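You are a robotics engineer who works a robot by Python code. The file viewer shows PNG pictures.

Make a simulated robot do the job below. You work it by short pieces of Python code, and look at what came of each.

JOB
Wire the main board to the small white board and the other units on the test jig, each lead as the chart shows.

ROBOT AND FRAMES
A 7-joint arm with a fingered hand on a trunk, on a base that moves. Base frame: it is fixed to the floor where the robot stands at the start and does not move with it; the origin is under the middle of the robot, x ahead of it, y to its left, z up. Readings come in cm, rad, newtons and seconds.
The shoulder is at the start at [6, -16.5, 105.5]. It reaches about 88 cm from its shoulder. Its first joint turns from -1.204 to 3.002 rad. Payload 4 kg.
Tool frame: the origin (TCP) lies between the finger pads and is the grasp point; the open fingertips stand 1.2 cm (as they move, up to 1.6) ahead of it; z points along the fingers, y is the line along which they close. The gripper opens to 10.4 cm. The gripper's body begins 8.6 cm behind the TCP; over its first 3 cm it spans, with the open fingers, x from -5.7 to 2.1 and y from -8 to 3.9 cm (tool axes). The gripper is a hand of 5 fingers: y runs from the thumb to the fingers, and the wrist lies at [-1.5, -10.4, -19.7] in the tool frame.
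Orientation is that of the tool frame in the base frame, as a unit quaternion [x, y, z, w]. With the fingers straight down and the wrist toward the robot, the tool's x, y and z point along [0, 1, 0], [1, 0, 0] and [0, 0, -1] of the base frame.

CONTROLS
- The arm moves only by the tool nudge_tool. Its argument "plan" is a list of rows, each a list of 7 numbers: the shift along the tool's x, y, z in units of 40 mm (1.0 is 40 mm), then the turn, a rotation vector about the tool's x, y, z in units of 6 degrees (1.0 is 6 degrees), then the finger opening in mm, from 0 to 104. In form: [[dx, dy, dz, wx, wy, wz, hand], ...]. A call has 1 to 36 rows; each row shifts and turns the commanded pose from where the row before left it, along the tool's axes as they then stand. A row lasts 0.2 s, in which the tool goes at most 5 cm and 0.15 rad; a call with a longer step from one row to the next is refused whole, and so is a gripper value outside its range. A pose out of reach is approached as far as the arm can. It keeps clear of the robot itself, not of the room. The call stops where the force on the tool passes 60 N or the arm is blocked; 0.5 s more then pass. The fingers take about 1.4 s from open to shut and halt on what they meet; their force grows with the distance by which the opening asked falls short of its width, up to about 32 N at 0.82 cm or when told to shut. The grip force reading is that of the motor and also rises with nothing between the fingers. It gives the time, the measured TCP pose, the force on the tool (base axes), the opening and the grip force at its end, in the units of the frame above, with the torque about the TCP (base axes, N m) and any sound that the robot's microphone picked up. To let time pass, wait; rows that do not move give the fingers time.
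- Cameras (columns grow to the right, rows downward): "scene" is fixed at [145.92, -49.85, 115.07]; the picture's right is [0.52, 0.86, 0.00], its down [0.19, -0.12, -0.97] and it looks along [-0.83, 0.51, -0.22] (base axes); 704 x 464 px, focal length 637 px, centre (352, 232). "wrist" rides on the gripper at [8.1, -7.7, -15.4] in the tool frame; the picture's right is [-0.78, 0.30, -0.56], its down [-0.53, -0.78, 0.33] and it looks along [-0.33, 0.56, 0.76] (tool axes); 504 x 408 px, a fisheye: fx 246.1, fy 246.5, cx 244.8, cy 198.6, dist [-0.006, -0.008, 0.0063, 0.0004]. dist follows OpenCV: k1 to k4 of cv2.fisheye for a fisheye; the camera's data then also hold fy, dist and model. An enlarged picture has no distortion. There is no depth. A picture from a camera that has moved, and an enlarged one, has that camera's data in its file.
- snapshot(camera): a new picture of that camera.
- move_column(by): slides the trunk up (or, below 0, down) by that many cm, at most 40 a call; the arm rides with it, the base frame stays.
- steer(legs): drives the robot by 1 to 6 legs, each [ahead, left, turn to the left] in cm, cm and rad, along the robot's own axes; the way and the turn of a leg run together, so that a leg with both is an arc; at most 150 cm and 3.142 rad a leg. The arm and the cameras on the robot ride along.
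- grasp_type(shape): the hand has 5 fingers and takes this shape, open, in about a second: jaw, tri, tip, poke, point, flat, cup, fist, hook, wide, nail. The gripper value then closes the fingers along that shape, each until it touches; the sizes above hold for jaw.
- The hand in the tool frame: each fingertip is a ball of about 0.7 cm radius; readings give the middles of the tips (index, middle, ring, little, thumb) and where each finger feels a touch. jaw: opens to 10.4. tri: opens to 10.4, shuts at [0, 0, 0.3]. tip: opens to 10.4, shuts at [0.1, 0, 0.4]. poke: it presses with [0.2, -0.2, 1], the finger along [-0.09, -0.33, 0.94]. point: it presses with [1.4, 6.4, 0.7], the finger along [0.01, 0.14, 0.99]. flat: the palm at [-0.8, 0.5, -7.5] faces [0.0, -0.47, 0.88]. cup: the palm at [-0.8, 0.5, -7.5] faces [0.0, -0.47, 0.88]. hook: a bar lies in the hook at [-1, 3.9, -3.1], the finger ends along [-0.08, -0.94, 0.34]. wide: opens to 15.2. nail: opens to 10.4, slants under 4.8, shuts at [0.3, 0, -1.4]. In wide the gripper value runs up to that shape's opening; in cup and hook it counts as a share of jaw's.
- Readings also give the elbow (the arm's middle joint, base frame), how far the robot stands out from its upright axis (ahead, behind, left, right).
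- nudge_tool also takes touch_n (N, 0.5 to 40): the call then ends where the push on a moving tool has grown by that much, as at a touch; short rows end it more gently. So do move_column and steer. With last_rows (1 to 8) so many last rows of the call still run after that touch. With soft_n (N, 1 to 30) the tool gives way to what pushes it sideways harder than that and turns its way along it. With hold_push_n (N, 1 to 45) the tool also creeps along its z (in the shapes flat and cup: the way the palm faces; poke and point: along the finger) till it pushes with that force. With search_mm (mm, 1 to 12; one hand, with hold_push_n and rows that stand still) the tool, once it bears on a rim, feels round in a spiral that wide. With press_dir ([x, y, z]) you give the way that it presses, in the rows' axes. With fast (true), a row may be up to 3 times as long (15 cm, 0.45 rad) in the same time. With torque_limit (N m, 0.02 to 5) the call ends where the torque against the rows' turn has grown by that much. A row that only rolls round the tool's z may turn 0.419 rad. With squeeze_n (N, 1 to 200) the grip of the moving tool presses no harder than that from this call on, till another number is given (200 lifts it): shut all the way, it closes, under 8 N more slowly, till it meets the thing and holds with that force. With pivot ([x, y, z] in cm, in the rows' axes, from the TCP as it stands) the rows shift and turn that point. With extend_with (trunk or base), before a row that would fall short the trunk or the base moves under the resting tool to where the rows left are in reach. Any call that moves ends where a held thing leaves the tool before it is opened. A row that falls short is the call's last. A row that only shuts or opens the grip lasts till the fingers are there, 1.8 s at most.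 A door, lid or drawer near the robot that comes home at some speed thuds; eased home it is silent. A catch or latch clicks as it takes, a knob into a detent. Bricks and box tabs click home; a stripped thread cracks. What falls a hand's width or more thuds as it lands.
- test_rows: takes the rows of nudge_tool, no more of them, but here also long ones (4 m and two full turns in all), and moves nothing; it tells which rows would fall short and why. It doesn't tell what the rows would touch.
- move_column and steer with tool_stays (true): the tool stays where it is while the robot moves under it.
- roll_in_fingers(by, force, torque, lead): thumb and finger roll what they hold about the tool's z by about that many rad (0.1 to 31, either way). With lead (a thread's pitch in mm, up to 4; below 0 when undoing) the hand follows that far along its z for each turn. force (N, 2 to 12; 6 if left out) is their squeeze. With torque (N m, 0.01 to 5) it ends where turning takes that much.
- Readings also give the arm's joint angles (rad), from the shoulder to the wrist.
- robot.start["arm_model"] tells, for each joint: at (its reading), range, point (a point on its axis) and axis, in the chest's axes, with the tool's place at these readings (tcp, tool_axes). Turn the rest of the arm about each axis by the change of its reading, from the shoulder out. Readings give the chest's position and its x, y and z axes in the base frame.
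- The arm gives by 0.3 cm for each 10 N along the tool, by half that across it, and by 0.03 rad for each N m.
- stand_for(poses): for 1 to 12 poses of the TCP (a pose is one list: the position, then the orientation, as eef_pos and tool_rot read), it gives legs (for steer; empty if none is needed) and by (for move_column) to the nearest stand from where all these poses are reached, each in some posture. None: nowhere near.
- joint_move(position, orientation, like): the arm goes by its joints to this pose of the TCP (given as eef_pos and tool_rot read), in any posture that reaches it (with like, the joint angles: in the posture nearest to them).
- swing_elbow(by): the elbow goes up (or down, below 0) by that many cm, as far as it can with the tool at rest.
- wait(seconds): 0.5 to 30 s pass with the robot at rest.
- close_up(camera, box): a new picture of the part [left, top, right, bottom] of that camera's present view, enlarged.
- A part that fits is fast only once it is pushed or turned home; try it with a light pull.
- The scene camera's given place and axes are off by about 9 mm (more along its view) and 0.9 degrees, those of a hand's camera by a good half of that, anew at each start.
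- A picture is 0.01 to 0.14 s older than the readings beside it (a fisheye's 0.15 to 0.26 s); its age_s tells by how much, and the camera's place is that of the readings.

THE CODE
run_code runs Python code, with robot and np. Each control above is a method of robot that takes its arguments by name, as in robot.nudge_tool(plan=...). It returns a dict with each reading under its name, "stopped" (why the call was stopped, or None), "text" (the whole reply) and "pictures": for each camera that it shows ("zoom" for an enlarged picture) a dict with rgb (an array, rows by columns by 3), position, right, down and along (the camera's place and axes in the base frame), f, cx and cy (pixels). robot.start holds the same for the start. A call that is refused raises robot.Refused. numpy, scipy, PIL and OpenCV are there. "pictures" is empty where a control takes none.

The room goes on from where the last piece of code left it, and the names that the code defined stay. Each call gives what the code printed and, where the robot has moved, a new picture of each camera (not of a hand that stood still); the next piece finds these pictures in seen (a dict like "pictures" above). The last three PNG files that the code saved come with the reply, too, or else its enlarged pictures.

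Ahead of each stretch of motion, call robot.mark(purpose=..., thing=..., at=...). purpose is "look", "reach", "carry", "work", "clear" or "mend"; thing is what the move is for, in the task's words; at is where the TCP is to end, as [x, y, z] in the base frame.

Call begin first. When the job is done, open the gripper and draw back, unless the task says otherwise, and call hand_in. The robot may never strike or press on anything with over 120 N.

Request:
begin()

```text
The code runs in /workdir/runs/start0.
t: 0.0
eef_pos: [26.09, 17.47, 100.76]
tool_rot: [0.706, 0.708, 0.0, -0.001]
wrist_force: [-0.9, -0.9, -0.1]
wrist_torque: [0.01, 0.02, -0.02]
finger_gap: 10.37
grip_force: 0.0
shape: jaw
fingertips: [[0.61, 5.8, 0.29], [-1.1, 5.91, 0.43], [-2.78, 5.86, -0.05], [-4.27, 5.65, -1.88], [-0.02, -5.85, 0.15]]
joint angles: [2.244, -0.112, -1.382, 2.079, 1.686, -1.719, 2.201]
elbow: [31.99, -10.76, 126.46]
trunk travel left (down, up): [-55.0, 36.0]
robot x, y, heading: [-0.09, 0.43, -0.002]
stands out: [40.4, 24.0, 24.0, 24.0]
chest position: [0.06, -0.08, 105.54]
chest axes: [[1.0, 0.0, -0.0017], [0.0, 1.0, 0.0003], [0.0017, -0.0003, 1.0]]
at 0 s; pictures: scene, wrist
```

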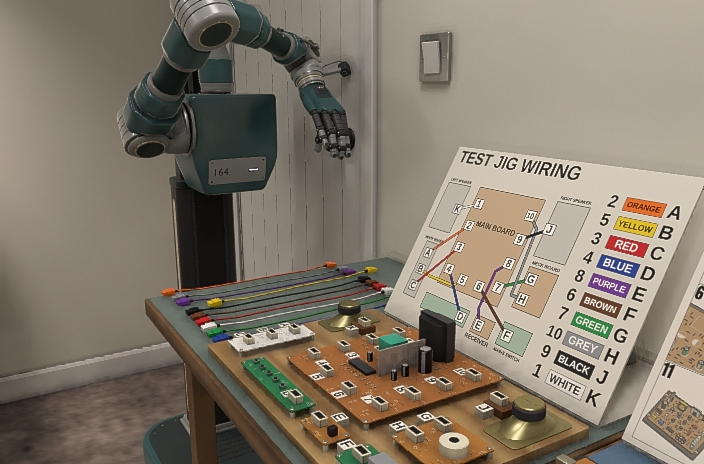

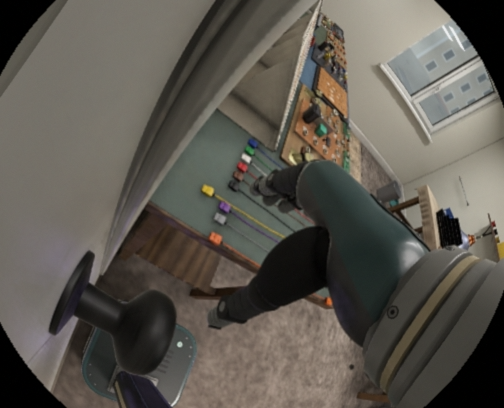

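```python
from PIL import Image
print(robot.start.keys())
for k,v in robot.start.items():
    if k!='pictures': print(k, v)
for k,v in robot.start['pictures'].items():
    print(k,{a:b for a,b in v.items() if a!='rgb'})
def cu(cam,box,name=None):
    r=robot.close_up(camera=cam,box=box)
    p=r['pictures']['zoom']
    if name: Image.fromarray(p['rgb']).save(name)
    return p
p1=cu('scene',[400,140,704,420],'a.png')
p2=cu('scene',[150,240,410,360],'b.png')
p3=cu('scene',[220,290,560,464],'c.png')
print(p1['rgb'].shape,{a:b for a,b in p1.items() if a!='rgb'})
```

```text
dict_keys(['stopped', 'text', 't', 'eef_pos', 'tool_rot', 'wrist_force', 'wrist_torque', 'finger_gap', 'grip_force', 'shape', 'fingertips', 'joint angles', 'elbow', 'trunk travel left (down, up)', 'robot x, y, heading', 'stands out', 'chest position', 'chest axes', 'pictures', 'arm_model'])
stopped None
text t: 0.0
eef_pos: [26.09, 17.47, 100.76]
tool_rot: [0.706, 0.708, 0.0, -0.001]
wrist_force: [-0.9, -0.9, -0.1]
wrist_torque: [0.01, 0.02, -0.02]
finger_gap: 10.37
grip_force: 0.0
shape: jaw
fingertips: [[0.61, 5.8, 0.29], [-1.1, 5.91, 0.43], [-2.78, 5.86, -0.05], [-4.27, 5.65, -1.88], [-0.02, -5.85, 0.15]]
joint angles: [2.244, -0.112, -1.382, 2.079, 1.686, -1.719, 2.201]
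elbow: [31.99, -10.76, 126.46]
trunk travel left (down, up): [-55.0, 36.0]
robot x, y, heading: [-0.09, 0.43, -0.002]
stands out: [40.4, 24.0, 24.0, 24.0]
chest position: [0.06, -0.08, 105.54]
chest axes: [[1.0, 0.0, -0.0017], [0.0, 1.0, 0.0003], [0.0017, -0.0003, 1.0]]
t 0.0
eef_pos [26.09, 17.47, 100.76]
tool_rot [0.706, 0.708, 0.0, -0.001]
wrist_force [-0.9, -0.9, -0.1]
wrist_torque [0.01, 0.02, -0.02]
finger_gap 10.37
grip_force 0.0
shape jaw
fingertips [[0.61, 5.8, 0.29], [-1.1, 5.91, 0.43], [-2.78, 5.86, -0.05], [-4.27, 5.65, -1.88], [-0.02, -5.85, 0.15]]
joint angles [2.244, -0.112, -1.382, 2.079, 1.686, -1.719, 2.201]
elbow [31.99, -10.76, 126.46]
trunk travel left (down, up) [-55.0, 36.0]
robot x, y, heading [-0.09, 0.43, -0.002]
stands out [40.4, 24.0, 24.0, 24.0]
chest position [0.06, -0.08, 105.54]
chest axes [[1.0, 0.0, -0.0017], [0.0, 1.0, 0.0003], [0.0017, -0.0003, 1.0]]
arm_model {'at': [2.24449, -0.11135, -1.3816, 2.07904, 1.68616, -1.71967, 2.20156], 'range': [[-1.15192, 2.96706], [-0.40143, 2.56563], [-2.56563, 2.56563], [0.03491, 2.51327], [-2.86234, 2.86234], [-2.00713, 2.00713], [-3.00197, 3.00197]], 'point': [[5.82, -9.47, 0.0], [5.82, -16.47, 0.01], [13.73, -15.33, 6.34], [31.79, -10.73, 21.29], [27.26, -1.41, 20.05], [15.2, 15.97, 14.96], [18.52, 15.97, 10.57]], 'axis': [[0.0, -1.0, 0.0003], [0.6252, -0.0002, -0.7805], [0.7756, 0.1113, 0.6213], [-0.5978, -0.1866, 0.7797], [-0.5545, 0.7986, -0.234], [0.6439, 0.5899, 0.4872], [0.6035, -0.0003, -0.7973]], 'slides': [False, False, False, False, False, False, False], 'tcp': [25.68, 17.46, -4.74], 'tool_axes': [[0.0001, 1.0, -0.0003], [1.0, -0.0001, 0.0021], [0.0021, -0.0003, -1.0]]}
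scene {'position': array([145.92, -49.85, 115.07]), 'right': array([0.5181, 0.8553, 0.    ]), 'down': array([ 0.1903, -0.1153, -0.9749]), 'along': array([-0.8339,  0.5051, -0.2225]), 'f': 637.4, 'cx': 352.0, 'cy': 232.0, 'age_s': 0.099}
wrist {'position': array([ 18.37,  25.6 , 115.97]), 'right': array([ 0.2969, -0.7768,  0.5554]), 'down': array([-0.7775, -0.5343, -0.3318]), 'along': array([ 0.5545, -0.3333, -0.7625]), 'f': 246.1, 'cx': 244.8, 'cy': 198.6, 'fy': 246.5, 'dist': array([-0.006 , -0.008 ,  0.0063,  0.0004]), 'model': 'fisheye', 'age_s': 0.184}
(464, 704, 3) {'position': array([145.92, -49.85, 115.07]), 'right': array([0.5181, 0.8553, 0.    ]), 'down': array([ 0.1903, -0.1153, -0.9749]), 'along': array([-0.8339,  0.5051, -0.2225]), 'f': 1056.3, 'cx': 120.7, 'cy': 152.5, 'age_s': 0.099}
at 0 s; pictures: a.png, b.png, c.png
```

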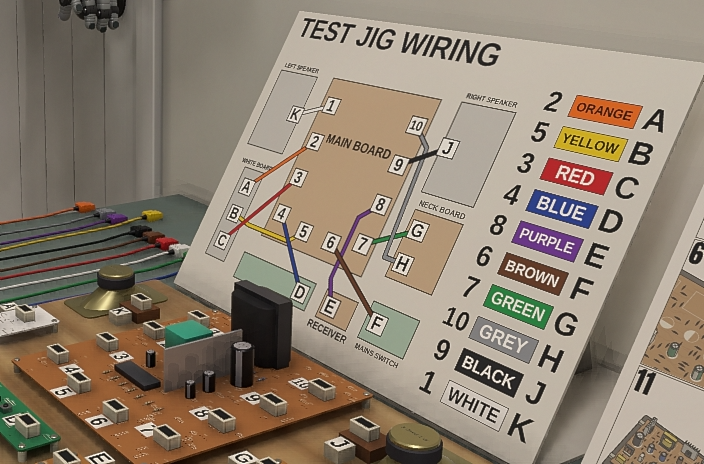

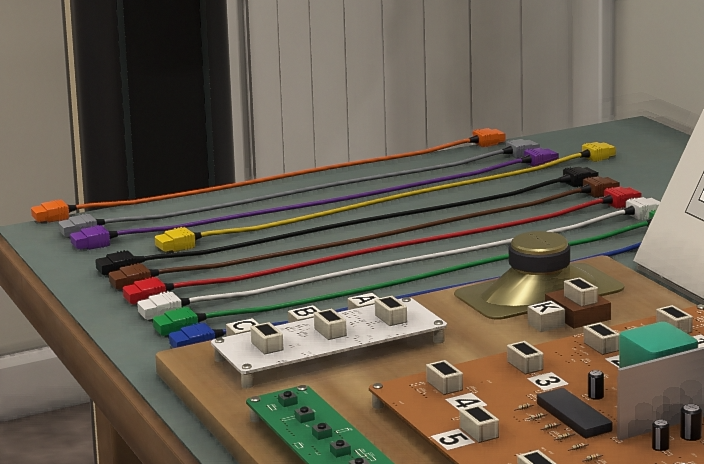

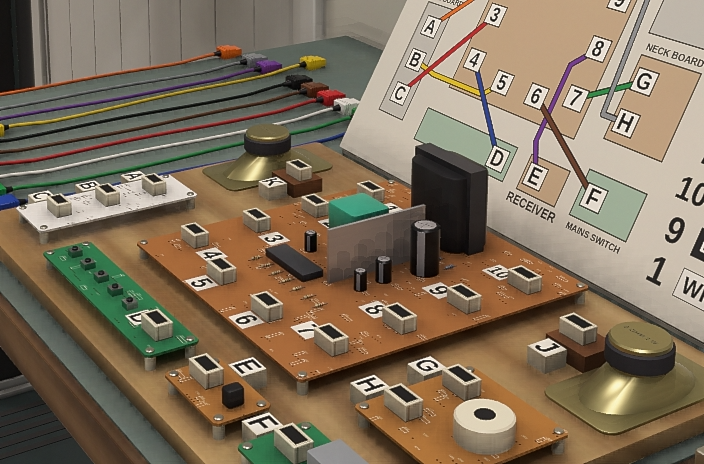

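```python
p1=cu('scene',[155,280,245,345],'a.png')
p2=cu('scene',[310,250,410,310],'b.png')
p3=cu('scene',[225,315,325,380],'c.png')
```

```text
at 0 s; pictures: a.png, b.png, c.png
```

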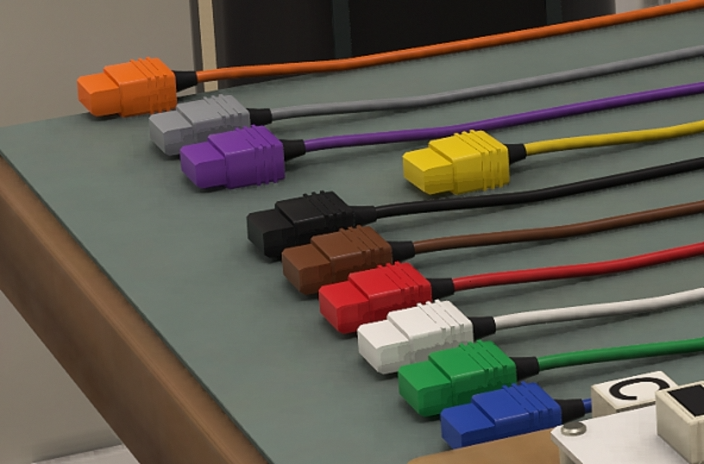

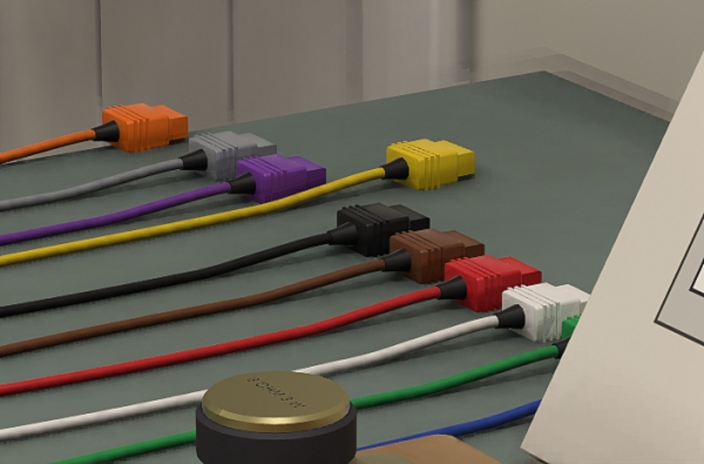

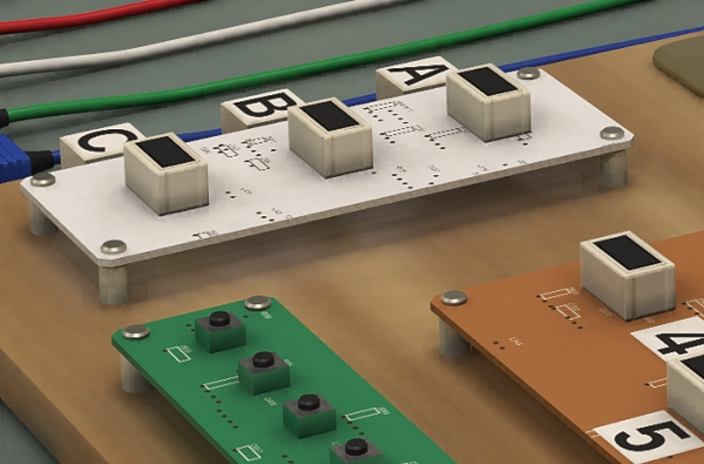

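```python
p1=cu('wrist',[170,110,330,270],'a.png')
p2=cu('scene',[290,385,410,464],'b.png')
p3=cu('scene',[385,360,525,452],'c.png')
```

```text
at 0 s; pictures: a.png, b.png, c.png
```

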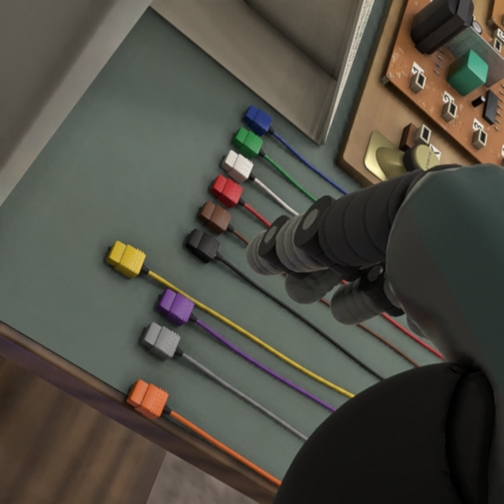

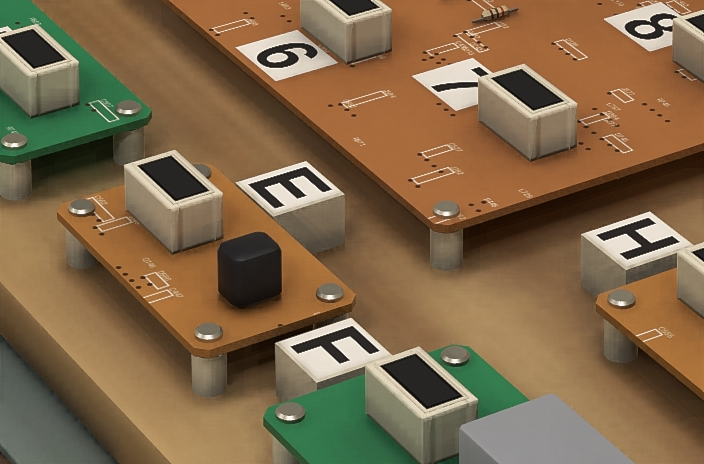

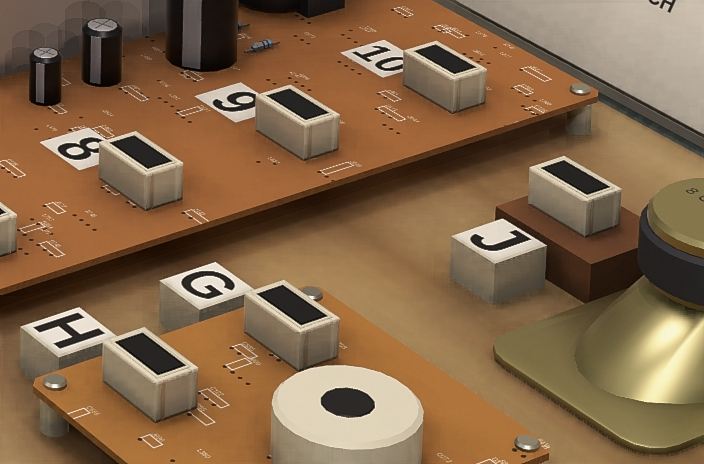

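```python
import cv2
from scipy.spatial.transform import Rotation as Rot
np.set_printoptions(precision=2,suppress=True,linewidth=150)
def ray(p,u,v):
    if p.get('model')=='fisheye':
        K=np.array([[p['f'],0,p['cx']],[0,p['fy'],p['cy']],[0,0,1.]])
        x,y=cv2.fisheye.undistortPoints(np.array([[[u,v]]],float),K,np.array(p['dist'],float))[0,0]
    else:
        x=(u-p['cx'])/p['f']; y=(v-p['cy'])/p.get('fy',p['f'])
    d=np.array(p['right'])*x+np.array(p['down'])*y+np.array(p['along'])
    return np.array(p['position'],float),d/np.linalg.norm(d)
def proj(p,X):
    X=np.atleast_2d(X)-p['position']
    c=np.stack([X@p['right'],X@p['down'],X@p['along']],1)
    if p.get('model')=='fisheye':
        r=np.hypot(c[:,0],c[:,1]); th=np.arctan2(r,c[:,2]); k=p['dist']
        td=th*(1+k[0]*th**2+k[1]*th**4+k[2]*th**6+k[3]*th**8)
        return np.stack([p['f']*td*c[:,0]/r+p['cx'],p['fy']*td*c[:,1]/r+p['cy']],1)
    return np.stack([p['f']*c[:,0]/c[:,2]+p['cx'],p.get('fy',p['f'])*c[:,1]/c[:,2]+p['cy']],1)
def onz(p,u,v,z):
    o,d=ray(p,u,v); return o+d*(z-o[2])/d[2]
def tri(rays):
    A=np.zeros((3,3));b=np.zeros(3)
    for o,d in rays:
        M=np.eye(3)-np.outer(d,d);A+=M;b+=M@o
    X=np.linalg.solve(A,b)
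    return X,[np.linalg.norm((np.eye(3)-np.outer(d,d))@(X-o)) for o,d in rays]
W0=cu('wrist',[170,110,330,270])
S1=cu('scene',[310,250,410,310])
S0=cu('scene',[155,280,245,345])
print({a:b for a,b in W0.items() if a!='rgb'})
print({a:b for a,b in S1.items() if a!='rgb'})
w={'orange':(150,400),'grey':(162,341),'purple':(178,307),'yellow':(128,260),'black':(205,246),'brown':(217,217),'red':(229,191),'white':(239,166)}
s={'orange':(135,125),'grey':(225,155),'purple':(272,177),'yellow':(420,162),'black':(372,228),'brown':(424,255),'red':(480,282),'white':(535,311)}
for k in w:
    print(k,*tri([ray(W0,*w[k]),ray(S1,*s[k])]))
```

```text
{'position': array([ 18.37,  25.6 , 115.97]), 'right': array([ 0.3 , -0.78,  0.56]), 'down': array([-0.78, -0.53, -0.33]), 'along': array([ 0.55, -0.33, -0.76]), 'f': 711.8, 'cx': 234.0, 'cy': 280.9, 'age_s': 0.184}
{'position': array([145.92, -49.85, 115.07]), 'right': array([0.52, 0.86, 0.  ]), 'down': array([ 0.19, -0.12, -0.97]), 'along': array([-0.83,  0.51, -0.22]), 'f': 4487.4, 'cx': 295.7, 'cy': -105.9, 'age_s': 0.099}
orange [34.67 11.88 79.1 ] [np.float64(0.10908215508437065), np.float64(0.10908215508437295)]
grey [38.48 12.65 79.01] [np.float64(0.16485187054573114), np.float64(0.16485187054573355)]
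purple [41.16 12.59 79.03] [np.float64(0.19336890481556757), np.float64(0.19336890481555552)]
yellow [42.1  16.89 79.03] [np.float64(0.26203579179141145), np.float64(0.2620357917914043)]
black [46.48 12.53 78.92] [np.float64(0.2443077792976094), np.float64(0.24430777929760578)]
brown [49.19 12.51 78.87] [np.float64(0.2144938426537142), np.float64(0.2144938426537147)]
red [51.88 12.47 78.85] [np.float64(0.26475725784136517), np.float64(0.26475725784137294)]
white [54.51 12.46 78.78] [np.float64(0.23606272850771037), np.float64(0.23606272850773097)]
at 0 s; pictures: 011_zoom.png, 012_zoom.png, 013_zoom.png
```

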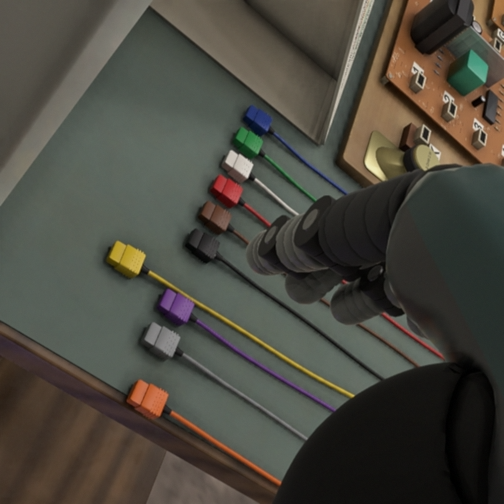

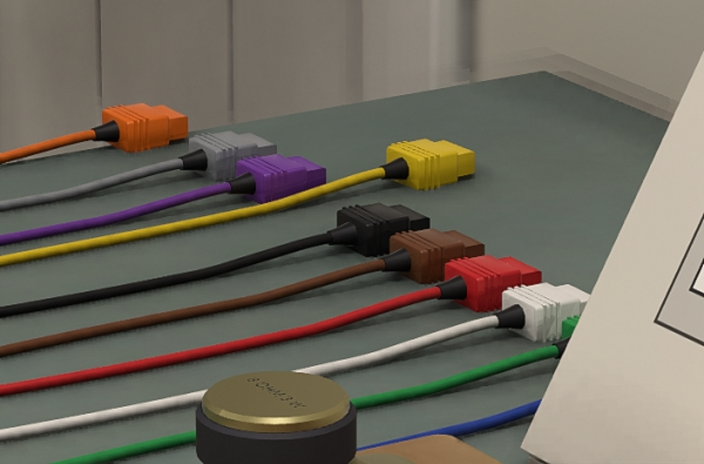

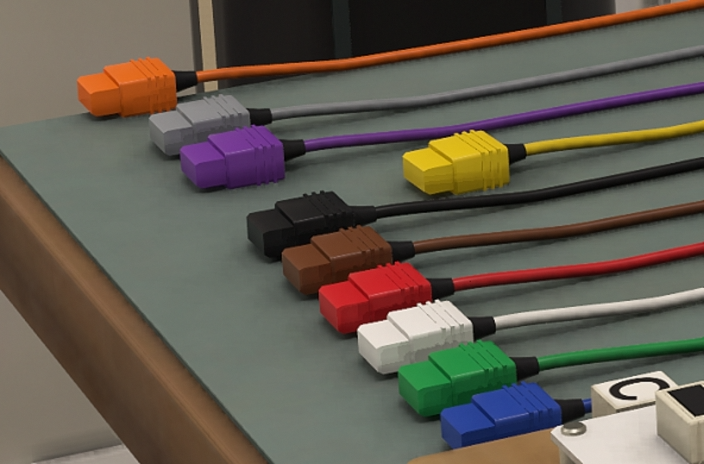

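```python
SC=robot.start['pictures']['scene']; WR=robot.start['pictures']['wrist']
s0={'orange':(140,85),'grey':(212,120),'purple':(246,155),'yellow':(467,160),'black':(312,218),'brown':(350,255),'red':(389,290),'white':(429,328),'green':(472,368),'blue':(517,410)}
for k in s0: print(k,onz(S0,*s0[k],79.0))
print('table corners',onz(SC,146,300,78.4),onz(SC,387,257,78.4),onz(SC,290,464,78.4))
C=cu('scene',[220,290,560,464])
# triangulate sockets
for n,(a,b) in {'1':((369,187),(418,75)),'2':((315,201),(450,106)),'3':((256,216),(480,134)),'K':((298,165),(427,133))}.items():
    print(n,*tri([ray(C,*a),ray(W0,*b)]))
socks={'A':(153,179),'B':(106,190),'C':(58,201),'4':(193,231),'5':(220,267),'6':(265,301),'7':(331,333),'8':(400,311),'9':(464,292),'10':(525,275),'D':(156,319),'E':(206,366),'F':(293,436),'G':(461,375),'H':(403,396),'J':(577,323),'1':(369,187),'2':(315,201),'3':(256,216),'K':(298,165)}
for k in socks: print(k,onz(C,*socks[k],82.3))
print('chart',onz(SC,385,307,78.4),onz(SC,603,425,78.4))
print(onz(W0,322,143,78.4),onz(W0,150,5,78.4))
```

```text
orange [ 35.26 -21.09  79.  ]
grey [ 38.92 -20.34  79.  ]
purple [ 41.94 -20.41  79.  ]
yellow [ 45.05 -15.98  79.  ]
black [ 47.11 -20.43  79.  ]
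brown [ 49.95 -20.46  79.  ]
red [ 52.55 -20.42  79.  ]
white [ 55.23 -20.43  79.  ]
green [ 57.94 -20.43  79.  ]
blue [ 60.65 -20.42  79.  ]
table corners [ 35.74 -25.55  78.4 ] [33.69 27.16 78.4 ] [ 94.15 -25.72  78.4 ]
1 [75.75  0.28 80.97] [np.float64(0.10798703284934319), np.float64(0.10798703284933729)]
2 [75.71 -4.23 80.88] [np.float64(0.17859647436340892), np.float64(0.1785964743634026)]
3 [75.69 -8.75 80.8 ] [np.float64(0.09198157996735583), np.float64(0.09198157996734962)]
K [69.73 -1.97 81.09] [np.float64(0.3023314481752485), np.float64(0.3023314481752361)]
A [ 69.72 -13.22  82.3 ]
B [ 69.9  -16.76  82.3 ]
C [ 70.04 -20.2   82.3 ]
4 [ 78.82 -14.96  82.3 ]
5 [ 84.15 -16.02  82.3 ]
6 [ 89.17 -16.    82.3 ]
7 [ 94.04 -14.94  82.3 ]
8 [ 93.91 -10.43  82.3 ]
9 [93.92 -6.06 82.3 ]
10 [94.04 -1.73 82.3 ]
D [ 87.97 -21.99  82.3 ]
E [ 93.67 -22.07  82.3 ]
F [101.13 -21.69  82.3 ]
G [100.84 -11.9   82.3 ]
H [100.94 -15.46  82.3 ]
J [99.82 -3.3  82.3 ]
1 [78.49 -1.55 82.3 ]
2 [78.67 -5.96 82.3 ]
3 [ 78.81 -10.48  82.3 ]
K [72.56 -3.41 82.3 ]
chart [60.59  8.42 78.4 ] [105.38   7.31  78.4 ]
[62.64  6.16 78.4 ] [62.46 23.75 78.4 ]
at 0 s; pictures: 014_zoom.png
```

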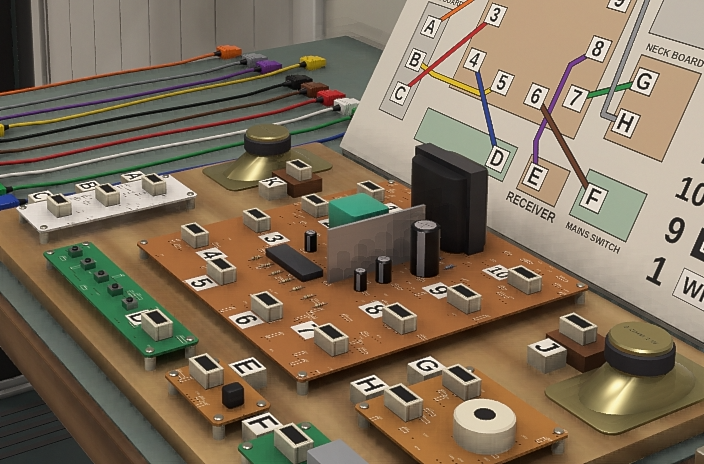

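```python
import time
H=cu('scene',[285,70,385,170],'a.png')
P=cu('scene',[190,292,230,322],'b.png')
Pw=cu('wrist',[190,175,250,255],'c.png')
print({a:b for a,b in P.items() if a!='rgb'})
X=np.array([45.05,-15.98,79.]);print(proj(P,[X,X+[1,0,0],X+[0,1,0],X+[0,0,1]]))
X=np.array([42.1,16.89,79.03]);print(proj(Pw,[X,X+[1,0,0],X+[0,1,0],X+[0,0,1]]))
```

```text
{'position': array([145.92, -49.85, 115.07]), 'right': array([0.52, 0.86, 0.  ]), 'down': array([ 0.19, -0.12, -0.97]), 'along': array([-0.83,  0.51, -0.22]), 'f': 9858.7, 'cx': 2548.3, 'cy': -928.0, 'age_s': 0.099}
[[446.44 160.65]
 [477.38 186.33]
 [532.94 145.29]
 [442.15  74.72]]
[[181.08  94.42]
 [193.88  68.94]
 [152.72  75.71]
 [196.31  82.01]]
at 0 s; pictures: a.png, b.png, c.png
```

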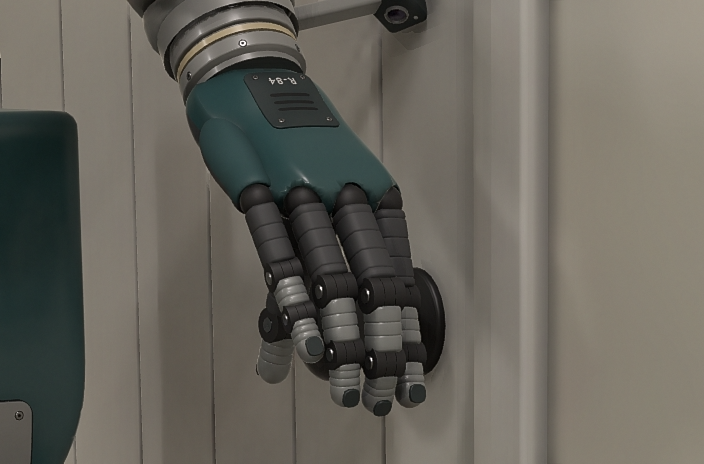

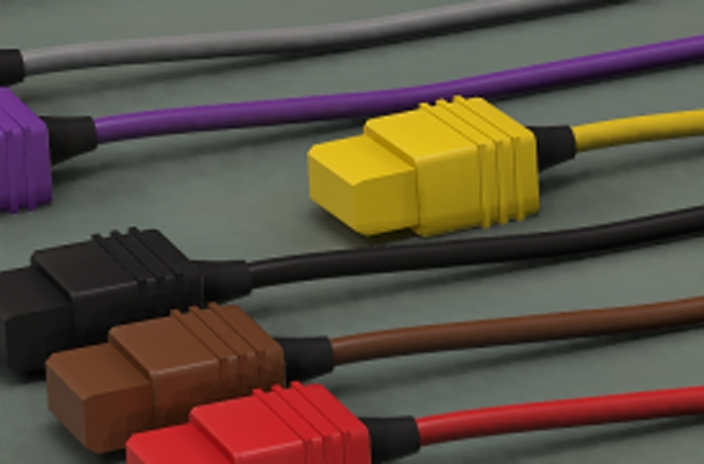

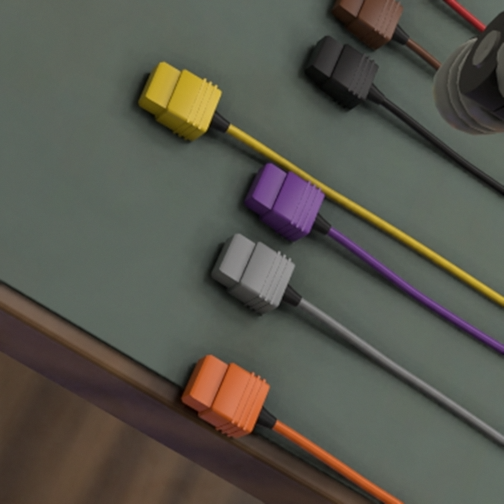

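```python
W1=cu('wrist',[265,60,365,180],'a.png')
W2=cu('wrist',[290,0,504,220],'b.png')
W3=cu('wrist',[60,200,340,408],'c.png')
```

```text
at 0 s; pictures: a.png, b.png, c.png
```

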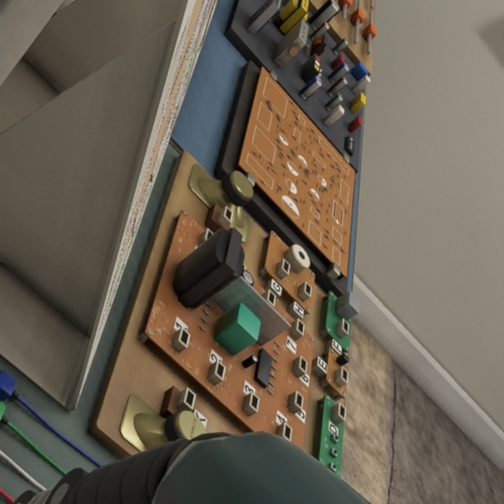

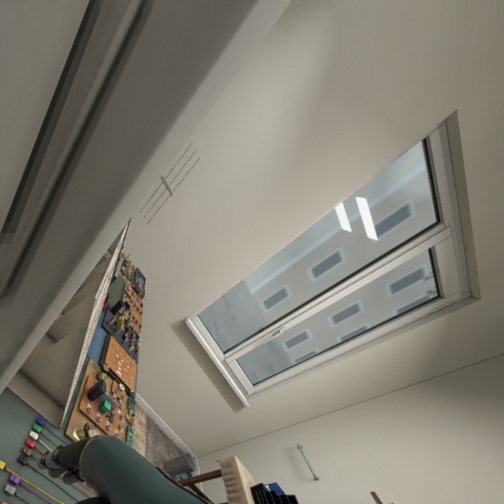

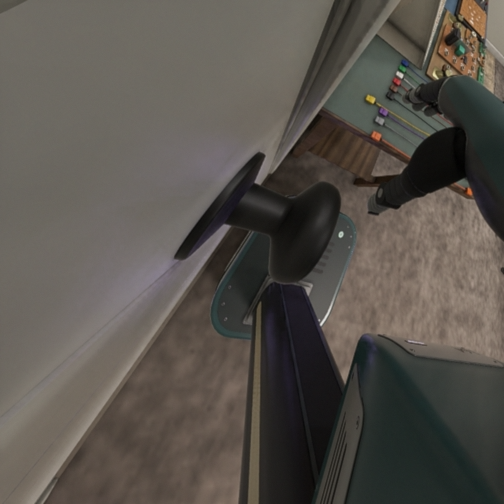

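```python
Sa=cu('scene',[100,270,400,464],'a.png')
Sb=cu('scene',[470,330,704,464],'b.png')
Sc=cu('scene',[90,0,400,220],'c.png')
```

```text
at 0 s; pictures: a.png, b.png, c.png
```

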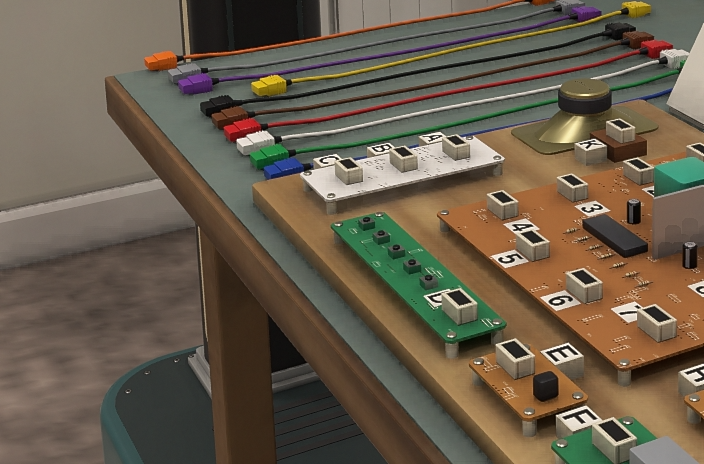

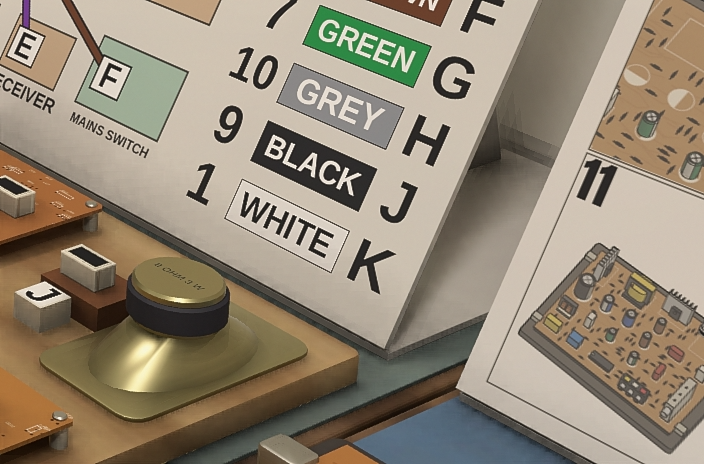

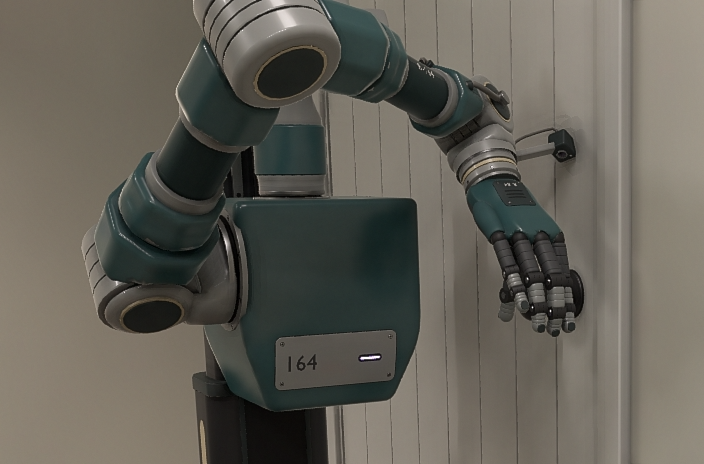

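```python
AM=robot.start['arm_model']
Q0=np.array(AM['at']);QR=np.array(AM['range']);PT=np.array(AM['point']);AX=np.array(AM['axis']);AX/=np.linalg.norm(AX,axis=1)[:,None]
TCP0=np.array(AM['tcp']);R0=Rot.from_matrix(np.array(AM['tool_axes']).T).as_matrix()
def rodr(a,t):
    K=np.array([[0,-a[2],a[1]],[a[2],0,-a[0]],[-a[1],a[0],0]]);return np.eye(3)+np.sin(t)*K+(1-np.cos(t))*K@K
def fk(q,full=False):
    R=np.eye(3);t=np.zeros(3);ps=[];axs=[]
    for i in range(7):
        ps.append(R@PT[i]+t);axs.append(R@AX[i])
        Ri=rodr(AX[i],q[i]-Q0[i]);ti=PT[i]-Ri@PT[i]
        t=R@ti+t;R=R@Ri
    p=R@TCP0+t;Rt=R@R0
    return (p,Rt,np.array(ps),np.array(axs)) if full else (p,Rt)
def ik(p,R,q,it=60,null=True):
    q=np.array(q,float);mid=QR.mean(1);half=(QR[:,1]-QR[:,0])/2
    for k in range(it):
        pc,Rc,ps,axs=fk(q,True)
        e=np.r_[(p-pc)/30,Rot.from_matrix(R@Rc.T).as_rotvec()]
        J=np.vstack([np.cross(axs,pc-ps).T/30,axs.T])
        Ji=J.T@np.linalg.inv(J@J.T+1e-3*np.eye(6))
        dq=Ji@e
        if null and k<it-8:
            u=(q-mid)/half
            dq+=(np.eye(7)-Ji@J)@(-0.3*u**5)
        n=np.abs(dq).max()
        if n>0.4:dq*=0.4/n
        q=np.clip(q+dq,QR[:,0],QR[:,1])
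    pc,Rc=fk(q)
    err=np.linalg.norm(p-pc)+30*np.linalg.norm(Rot.from_matrix(R@Rc.T).as_rotvec())
    return q,err,np.minimum(q-QR[:,0],QR[:,1]-q).min()
def Rz(a): return rodr(np.array([0,0,1.]),a)
RD=np.array([[0,1,0],[1,0,0],[0,0,-1.]]).T
def Rtool(yaw,tilt):
    # yaw: heading of tool y (deg); tilt>0: hand body leans to the index (+x) side
    return Rz(np.radians(yaw))@RD@rodr(np.array([0,1,0.]),-np.radians(tilt))
print(Rtool(0,45),fk(Q0)[0])
def tochest(st,p,R):
    Rb=Rz(np.radians(st[2]));return Rb.T@(np.array(p)-[st[0],st[1],st[3]]),Rb.T@R
rng=np.random.default_rng(0)
def bestik(st,p,R,seeds):
    pc,Rc=tochest(st,p,R);best=None
    for s in seeds:
        q,e,m=ik(pc,Rc,s,40)
        if e<0.3 and (best is None or m>best[1]):best=(q,m)
    return best
seeds=[Q0,np.array([1.2,.5,0,1.5,0,0,0]),np.array([1.5,.8,-1,1.5,1,-1,1]),np.array([1.5,.8,-1,1.5,-1,1,-1])]
T={'P1or':([35,-20.4,78.5],Rtool(0,45)),'P1bl':([60,-20.4,78.5],Rtool(0,45)),'I1K':([70,-2,82],Rtool(0,-45)),'I1C':([67,-19,82],Rtool(0,-45)),'I1J':([98,-1,82],Rtool(0,-45)),'I1F':([99,-21,82],Rtool(0,-45)),
'P2':([50,0,78.5],Rtool(180,45)),'P3':([50,0,78.5],Rtool(0,-45)),'P1x':([55,-15,78.5],Rtool(-90,45)),'P3x':([55,-15,78.5],Rtool(90,-45)),'I2J':([98,-1,82],Rtool(180,45)),'I2C':([67,-19,82],Rtool(180,45)),'H':([88,-27,68],Rtool(0,-45))}
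t0=time.time()
for st in [(8,-10,0,105),(35,-54,0,115),(40,-54,90,115),(50,-54,90,115),(50,-54,90,125),(30,-60,45,115),(45,-62,45,120)]:
    print(st,{k:(None if (b:=bestik(st,*T[k],seeds)) is None else round(float(b[1]),2)) for k in T})
print(time.time()-t0)
```

```text
[[ 0.    1.    0.  ]
 [ 0.71  0.   -0.71]
 [-0.71  0.   -0.71]] [25.68 17.46 -4.74]
(8, -10, 0, 105) {'P1or': 0.01, 'P1bl': 0.32, 'I1K': 0.86, 'I1C': 0.73, 'I1J': None, 'I1F': None, 'P2': 0.76, 'P3': 0.23, 'P1x': None, 'P3x': 0.31, 'I2J': None, 'I2C': 0.07, 'H': None}
(35, -54, 0, 115) {'P1or': None, 'P1bl': None, 'I1K': None, 'I1C': 0.28, 'I1J': None, 'I1F': 0.2, 'P2': None, 'P3': None, 'P1x': None, 'P3x': 0.04, 'I2J': None, 'I2C': 0.24, 'H': 0.41}
(40, -54, 90, 115) {'P1or': 0.12, 'P1bl': 0.17, 'I1K': 0.45, 'I1C': 0.01, 'I1J': 0.42, 'I1F': 0.49, 'P2': 0.61, 'P3': 0.36, 'P1x': 0.51, 'P3x': 0.38, 'I2J': 0.49, 'I2C': 0.26, 'H': 0.29}
(50, -54, 90, 115) {'P1or': None, 'P1bl': 0.2, 'I1K': 0.43, 'I1C': 0.07, 'I1J': 0.64, 'I1F': 0.27, 'P2': 0.62, 'P3': 0.28, 'P1x': 0.64, 'P3x': 0.29, 'I2J': 1.06, 'I2C': 0.08, 'H': 0.29}
(50, -54, 90, 125) {'P1or': None, 'P1bl': 0.21, 'I1K': 0.56, 'I1C': 0.36, 'I1J': 0.91, 'I1F': 0.35, 'P2': 0.86, 'P3': 0.31, 'P1x': 0.69, 'P3x': 0.58, 'I2J': 0.88, 'I2C': 0.34, 'H': 0.35}
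(30, -60, 45, 115) {'P1or': None, 'P1bl': 0.0, 'I1K': 0.42, 'I1C': 0.57, 'I1J': None, 'I1F': 1.07, 'P2': 0.37, 'P3': 0.09, 'P1x': None, 'P3x': 0.74, 'I2J': None, 'I2C': 1.01, 'H': 0.98}
(45, -62, 45, 120) {'P1or': None, 'P1bl': None, 'I1K': 0.16, 'I1C': 0.41, 'I1J': 0.32, 'I1F': 0.92, 'P2': 0.08, 'P3': None, 'P1x': None, 'P3x': 0.57, 'I2J': None, 'I2C': 0.84, 'H': 0.73}
13.181164979934692
at 0 s; pictures: none, as the robot has not moved
```

```python
T={'P1or':([35,-20.4,78.5],Rtool(0,45)),'P1bl':([60,-20.4,78.5],Rtool(0,45)),'I1K':([70,-2,82],Rtool(0,-45)),'I1C':([67,-19,82],Rtool(0,-45)),'I1J':([98,-1,82],Rtool(0,-45)),'I1F':([99,-21,82],Rtool(0,-45)),
'P2':([50,0,78.5],Rtool(180,45)),'P3':([50,0,78.5],Rtool(0,-45)),'P1x':([55,-15,78.5],Rtool(-90,45)),'H':([88,-27,68],Rtool(0,-45))}
t0=time.time()
for st in [(20,-50,90,115),(25,-50,90,120),(30,-50,90,120),(25,-50,90,128),(30,-50,90,128),(35,-50,90,125),(22,-48,70,120),(25,-50,70,125)]:
    out={k:bestik(st,*T[k],seeds) for k in T}
    print(st,{k:(None if b is None else round(float(b[1]),2)) for k,b in out.items()})
    if st==(30,-50,90,120):
        for k,b in out.items():
            if b is not None:
                ps=fk(b[0],True)[2];print('   ',k,b[0],Rz(np.radians(st[2]))@ps[3]+[st[0],st[1],st[3]])
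print(time.time()-t0)
print('leg',onz(SC,192,420,60),onz(SC,215,420,60))
for u,v in [(188,390),(194,464),(212,410),(216,464)]:
    o,d=ray(SC,u,v); print([ (o+d*(y-o[1])/d[1]).round(1) for y in (-22,-20,-17)])
```

```text
(20, -50, 90, 115) {'P1or': 0.24, 'P1bl': 0.13, 'I1K': 0.39, 'I1C': 0.2, 'I1J': 0.82, 'I1F': 0.99, 'P2': 0.74, 'P3': 0.46, 'P1x': 0.24, 'H': 0.66}
(25, -50, 90, 120) {'P1or': 0.25, 'P1bl': 0.15, 'I1K': 0.59, 'I1C': 0.23, 'I1J': 0.85, 'I1F': 0.84, 'P2': 0.75, 'P3': 0.58, 'P1x': 0.37, 'H': 0.57}
(30, -50, 90, 120) {'P1or': 0.25, 'P1bl': 0.16, 'I1K': 0.52, 'I1C': 0.15, 'I1J': 0.68, 'I1F': 0.7, 'P2': 0.68, 'P3': 0.56, 'P1x': 0.44, 'H': 0.45}
    P1or [ 1.38  0.16 -2.17  1.54  1.93 -1.76  2.66] [ 50.09 -11.13 112.57]
    P1bl [ 1.36  0.83 -2.15  1.75 -1.68  1.84 -0.81] [ 70.4  -20.69 114.  ]
    I1K [-0.22  0.59  0.01  1.99 -0.27 -1.23  2.16] [ 65.53 -48.38  92.08]
    I1C [-0.68 -0.05  0.43  2.36 -0.3  -0.87  1.67] [ 45.64 -64.04  92.34]
    I1J [ 0.54  0.27  1.21  1.25  0.07 -0.83  0.43] [ 57.48 -26.91  92.78]
    I1F [-0.03  0.3   1.31  1.56  0.58 -0.98  0.48] [ 58.42 -44.59  88.1 ]
    P2 [ 0.88  1.21 -1.58  1.84 -1.23  0.07  1.28] [ 77.57 -33.5  111.11]
    P3 [-0.06  0.16 -0.34  1.91 -0.76 -1.41  2.21] [ 51.25 -44.42  86.27]
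    P1x [ 0.99  1.12 -1.59  1.44 -0.93  1.56 -0.15] [ 76.16 -30.2  110.88]
    H [-0.4   0.05  1.04  1.55  0.83 -0.48  0.47] [ 49.89 -56.38  88.38]
(25, -50, 90, 128) {'P1or': 0.24, 'P1bl': 0.25, 'I1K': 0.81, 'I1C': 0.37, 'I1J': 0.67, 'I1F': 0.85, 'P2': 0.98, 'P3': 0.59, 'P1x': 0.41, 'H': 0.6}
(30, -50, 90, 128) {'P1or': 0.23, 'P1bl': 0.24, 'I1K': 0.74, 'I1C': 0.4, 'I1J': 0.97, 'I1F': 0.7, 'P2': 0.9, 'P3': 0.51, 'P1x': 0.48, 'H': 0.63}
(35, -50, 90, 125) {'P1or': 0.2, 'P1bl': 0.22, 'I1K': 0.6, 'I1C': 0.27, 'I1J': 0.93, 'I1F': 0.56, 'P2': 0.76, 'P3': 0.45, 'P1x': 0.54, 'H': 0.44}
(22, -48, 70, 120) {'P1or': 0.18, 'P1bl': 0.18, 'I1K': 0.74, 'I1C': 0.31, 'I1J': 0.7, 'I1F': 1.01, 'P2': 0.91, 'P3': 0.65, 'P1x': 0.25, 'H': 0.76}
(25, -50, 70, 125) {'P1or': 0.13, 'P1bl': 0.2, 'I1K': 0.81, 'I1C': 0.44, 'I1J': 0.58, 'I1F': 1.11, 'P2': 1.06, 'P3': 0.53, 'P1x': 0.27, 'H': 0.88}
12.968448400497437
leg [ 47.9  -22.17  60.  ] [ 49.92 -18.83  60.  ]
[array([ 46. , -22. ,  64.7]), array([ 38.8, -20. ,  61. ]), array([ 28.1, -17. ,  55.6])]
[array([ 46.9, -22. ,  51. ]), array([ 39.8, -20. ,  46.4]), array([ 29.1, -17. ,  39.5])]
[array([ 58.5, -22. ,  66.7]), array([ 52.2, -20. ,  63.3]), array([ 42.8, -17. ,  58.1])]
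[array([ 59.1, -22. ,  57.8]), array([ 52.8, -20. ,  53.7]), array([ 43.5, -17. ,  47.5])]
at 0 s; pictures: none, as the robot has not moved
```

```python
robot.mark(purpose='reach',thing='first lead',at=[35,-20,95])
r=robot.grasp_type(shape='tip')
print(r['text'])
H=cu('scene',[285,70,385,170],'a.png')
```

```text
t: 0.9
eef_pos: [26.1, 17.49, 100.75]
tool_rot: [0.706, 0.708, 0.0, -0.001]
wrist_force: [-0.3, 0.5, -0.1]
wrist_torque: [0.0, 0.01, 0.01]
finger_gap: 10.36
grip_force: 0.0
shape: tip
fingertips: [[-0.04, 5.83, 0.28], [-0.88, -0.45, -4.2], [-2.53, -0.88, -5.04], [-3.59, -0.9, -5.59], [-0.02, -5.85, 0.15]]
joint angles: [2.244, -0.112, -1.382, 2.079, 1.686, -1.719, 2.201]
elbow: [31.99, -10.76, 126.46]
trunk travel left (down, up): [-55.0, 36.0]
robot x, y, heading: [-0.09, 0.43, -0.002]
stands out: [40.4, 24.0, 24.0, 24.0]
chest position: [0.06, -0.08, 105.54]
chest axes: [[1.0, 0.0, -0.0017], [0.0, 1.0, 0.0003], [0.0017, -0.0003, 1.0]]
at 1 s; pictures: scene, wrist, a.png
```

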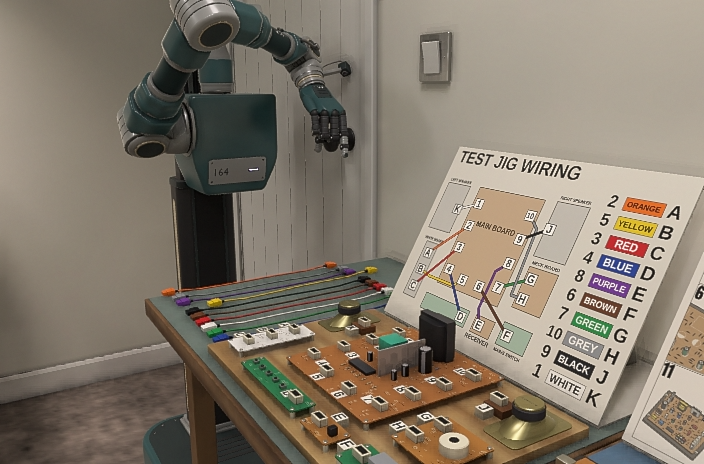

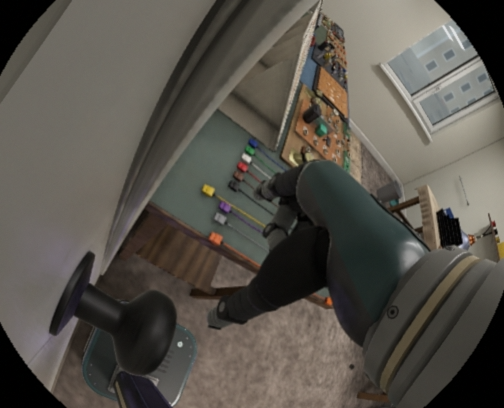

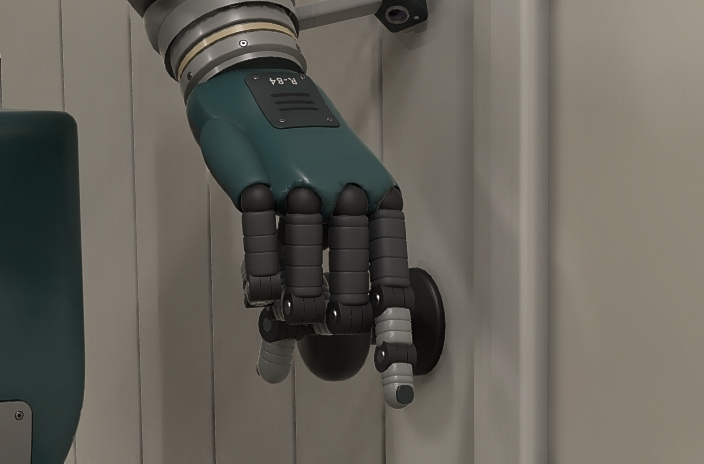

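```python
LOG=[]  # (tag, reading, pictures)
def arc(a,l,th,s):
    t=th*s
    return np.array([[np.sin(t),-(1-np.cos(t))],[1-np.cos(t),np.sin(t)]])@[a,l]/th,t
tgt=np.array([25,-40.]);al=np.linalg.solve(2/np.pi*np.array([[1,-1],[1,1]]),tgt);print(al)
dm=1e9
for s in np.linspace(0,1,41):
    p,t=arc(*al,np.pi/2,s);p=p+[0,-12]
    for c in [(38,-23),(45,-23),(38,-16)]:
        q=np.abs(Rz(-t)[:2,:2]@(np.array(c)-p))-24
        dm=min(dm,np.linalg.norm(np.maximum(q,0)))
print('least gap to leg',dm)
if dm>2:
    robot.mark(purpose='reach',thing='first lead',at=[7.5,-26,121])
    r=robot.steer(legs=[[0,-12,0],[float(al[0]),float(al[1]),float(np.pi/2)]])
    print(r['text'])
    if not r['stopped']:
        r=robot.move_column(by=20);print(r['text'])
```

```text
[-11.78 -51.05]
least gap to leg 4.999999999999993
t: 6.2
eef_pos: [7.25, -25.7, 100.59]
tool_rot: [0.004, 1.0, -0.001, 0.0]
wrist_force: [0.1, 0.6, 0.4]
wrist_torque: [0.0, 0.0, -0.03]
finger_gap: 10.36
grip_force: 0.0
shape: tip
fingertips: [[-0.02, 5.8, 0.24], [-0.93, -0.41, -4.73], [-2.52, -0.69, -5.51], [-3.71, -0.77, -6.21], [-0.05, -6.03, 0.15]]
joint angles: [2.243, -0.112, -1.382, 2.079, 1.686, -1.719, 2.201]
elbow: [35.76, -20.12, 126.66]
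trunk travel left (down, up): [-55.0, 36.0]
robot x, y, heading: [24.27, -51.81, 1.559]
stands out: [40.4, 24.0, 24.0, 24.0]
chest position: [24.46, -51.69, 105.47]
chest axes: [[0.0091, 1.0, -0.0017], [-1.0, 0.0091, 0.0001], [0.0001, 0.0017, 1.0]]
cut short: leg 2
t: 9.0
eef_pos: [7.21, -25.59, 120.62]
tool_rot: [0.004, 1.0, -0.002, 0.0]
wrist_force: [-0.9, 0.0, -0.2]
wrist_torque: [0.02, -0.01, -0.03]
finger_gap: 10.36
grip_force: 0.0
shape: tip
fingertips: [[-0.02, 5.8, 0.24], [-0.93, -0.41, -4.73], [-2.52, -0.69, -5.51], [-3.71, -0.77, -6.21], [-0.05, -6.03, 0.15]]
joint angles: [2.244, -0.11, -1.381, 2.075, 1.688, -1.719, 2.197]
elbow: [35.41, -20.11, 146.28]
trunk travel left (down, up): [-75.0, 16.0]
robot x, y, heading: [24.27, -51.81, 1.559]
stands out: [40.4, 24.0, 24.0, 24.0]
chest position: [24.39, -51.69, 125.35]
chest axes: [[0.0088, 1.0, -0.0018], [-1.0, 0.0088, 0.0003], [0.0003, 0.0017, 1.0]]
at 9 s; pictures: scene, wrist
```

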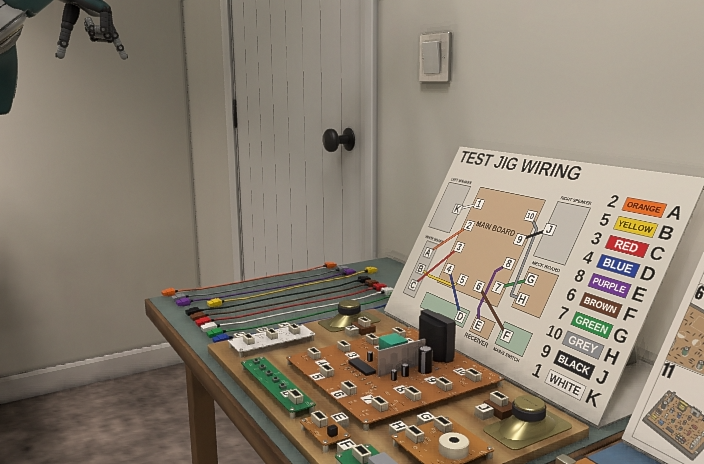

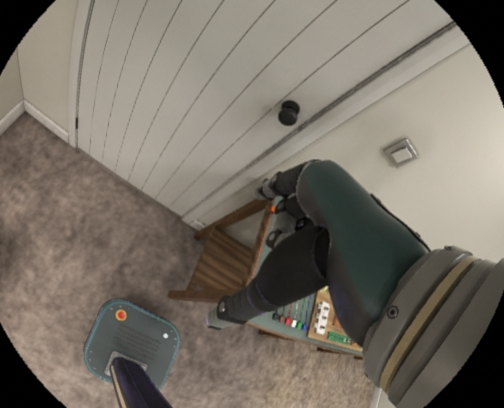

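```python
from scipy.spatial.transform import Slerp
CUR=r
def pose(r=None):
    r=r or CUR
    return np.array(r['eef_pos'],float),Rot.from_quat(r['tool_rot']).as_matrix()
def rows_from(poses,p,R):
    rows=[]
    for (pn,Rn,g) in poses:
        d=R.T@(pn-p)/4.0;w=Rot.from_matrix(R.T@Rn).as_rotvec()/np.radians(6)
        rows.append([*map(float,d),*map(float,w),float(g)]);p,R=pn,Rn
    return rows
def path(wps,g0,start=None,v=3.5,w=0.12,ease=True,sm=0.12):
    """wps: list of (p,R,g). Smooth path through them, cut into rows."""
    p0,Ra=start or pose()
    P=[p0]+[np.array(x[0],float) for x in wps];Rs=[Ra]+[x[1] for x in wps];G=[g0]+[x[2] for x in wps]
    c=[0]
    for i in range(1,len(P)):
        c.append(c[-1]+max(np.linalg.norm(P[i]-P[i-1])/v,np.linalg.norm(Rot.from_matrix(Rs[i-1].T@Rs[i]).as_rotvec())/w,1e-3))
    c=np.array(c);L=c[-1]
    if ease and L>3:
        n=int(np.ceil(L))+2;sp=np.ones(n);sp[0]=sp[-1]=1/3;sp[1]=sp[-2]=2/3
    else:
        n=max(1,int(np.ceil(L)));sp=np.ones(n)
    s=np.minimum(np.cumsum(sp)/sp.sum()*L,L)
    sl=Slerp(c,Rot.from_matrix(np.array(Rs)));P=np.array(P)
    pp=np.stack([np.interp(s,c,P[:,k]) for k in range(3)],1)
    if len(wps)>1 and n>4:
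        q=np.vstack([p0,pp]);q2=q.copy();q2[1:-1]=(q[:-2]+2*q[1:-1]+q[2:])/4;pp=q2[1:]
    return [(pp[i],sl(s[i]).as_matrix(),np.interp(s[i],c,G)) for i in range(n)]
def test(wps,g=30,start=None):
    p,R=pose()
    rows=rows_from([(np.array(a,float),b,g) for a,b in wps],p,R)
    t=robot.test_rows(plan=rows);return t['text']
print(test([([45,-12,105],Rtool(0,28)),([35.3,-18,84],Rtool(0,50)),([35.3,-20.4,78.5],Rtool(0,50))]))
print(test([([45,-12,105],Rtool(0,28)),([58,-18,84],Rtool(0,50)),([58,-20.4,78.5],Rtool(0,50)),([58,-10,112],Rtool(0,0)),([85,-30,112],Rtool(0,-40)),([85,-30,95],Rtool(0,-40)),([92,-13,82],Rtool(0,-40)),([88,-27,68],Rtool(0,-40))]))
Wb=cu('wrist',[240,260,380,380],'a.png');Wb2=cu('wrist',[230,170,300,240],'b.png')
```

```text
every row is in reach
fingertips at the last pose, as now bent (base frame): [[41.1, -20.7, 78.5], [34.9, -17.5, 82.3], [34.6, -17.9, 84.0], [34.5, -18.2, 85.4], [29.3, -20.7, 78.5]]
would fall short: row 5, 6, 8 (row 5: joint 6 at its end (1 is at the shoulder); short by 25.5 cm and 0.541 rad; another posture of the arm reaches the last pose; with extend_with the robot looks for a place from which the rows are in reach)
fingertips at the last pose, as now bent (base frame): [[93.7, -27.1, 67.9], [87.5, -30.9, 71.1], [87.2, -32.6, 70.6], [87.1, -34.0, 70.4], [81.9, -27.0, 67.9]]
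at 9 s; pictures: scene, wrist, a.png, b.png
```

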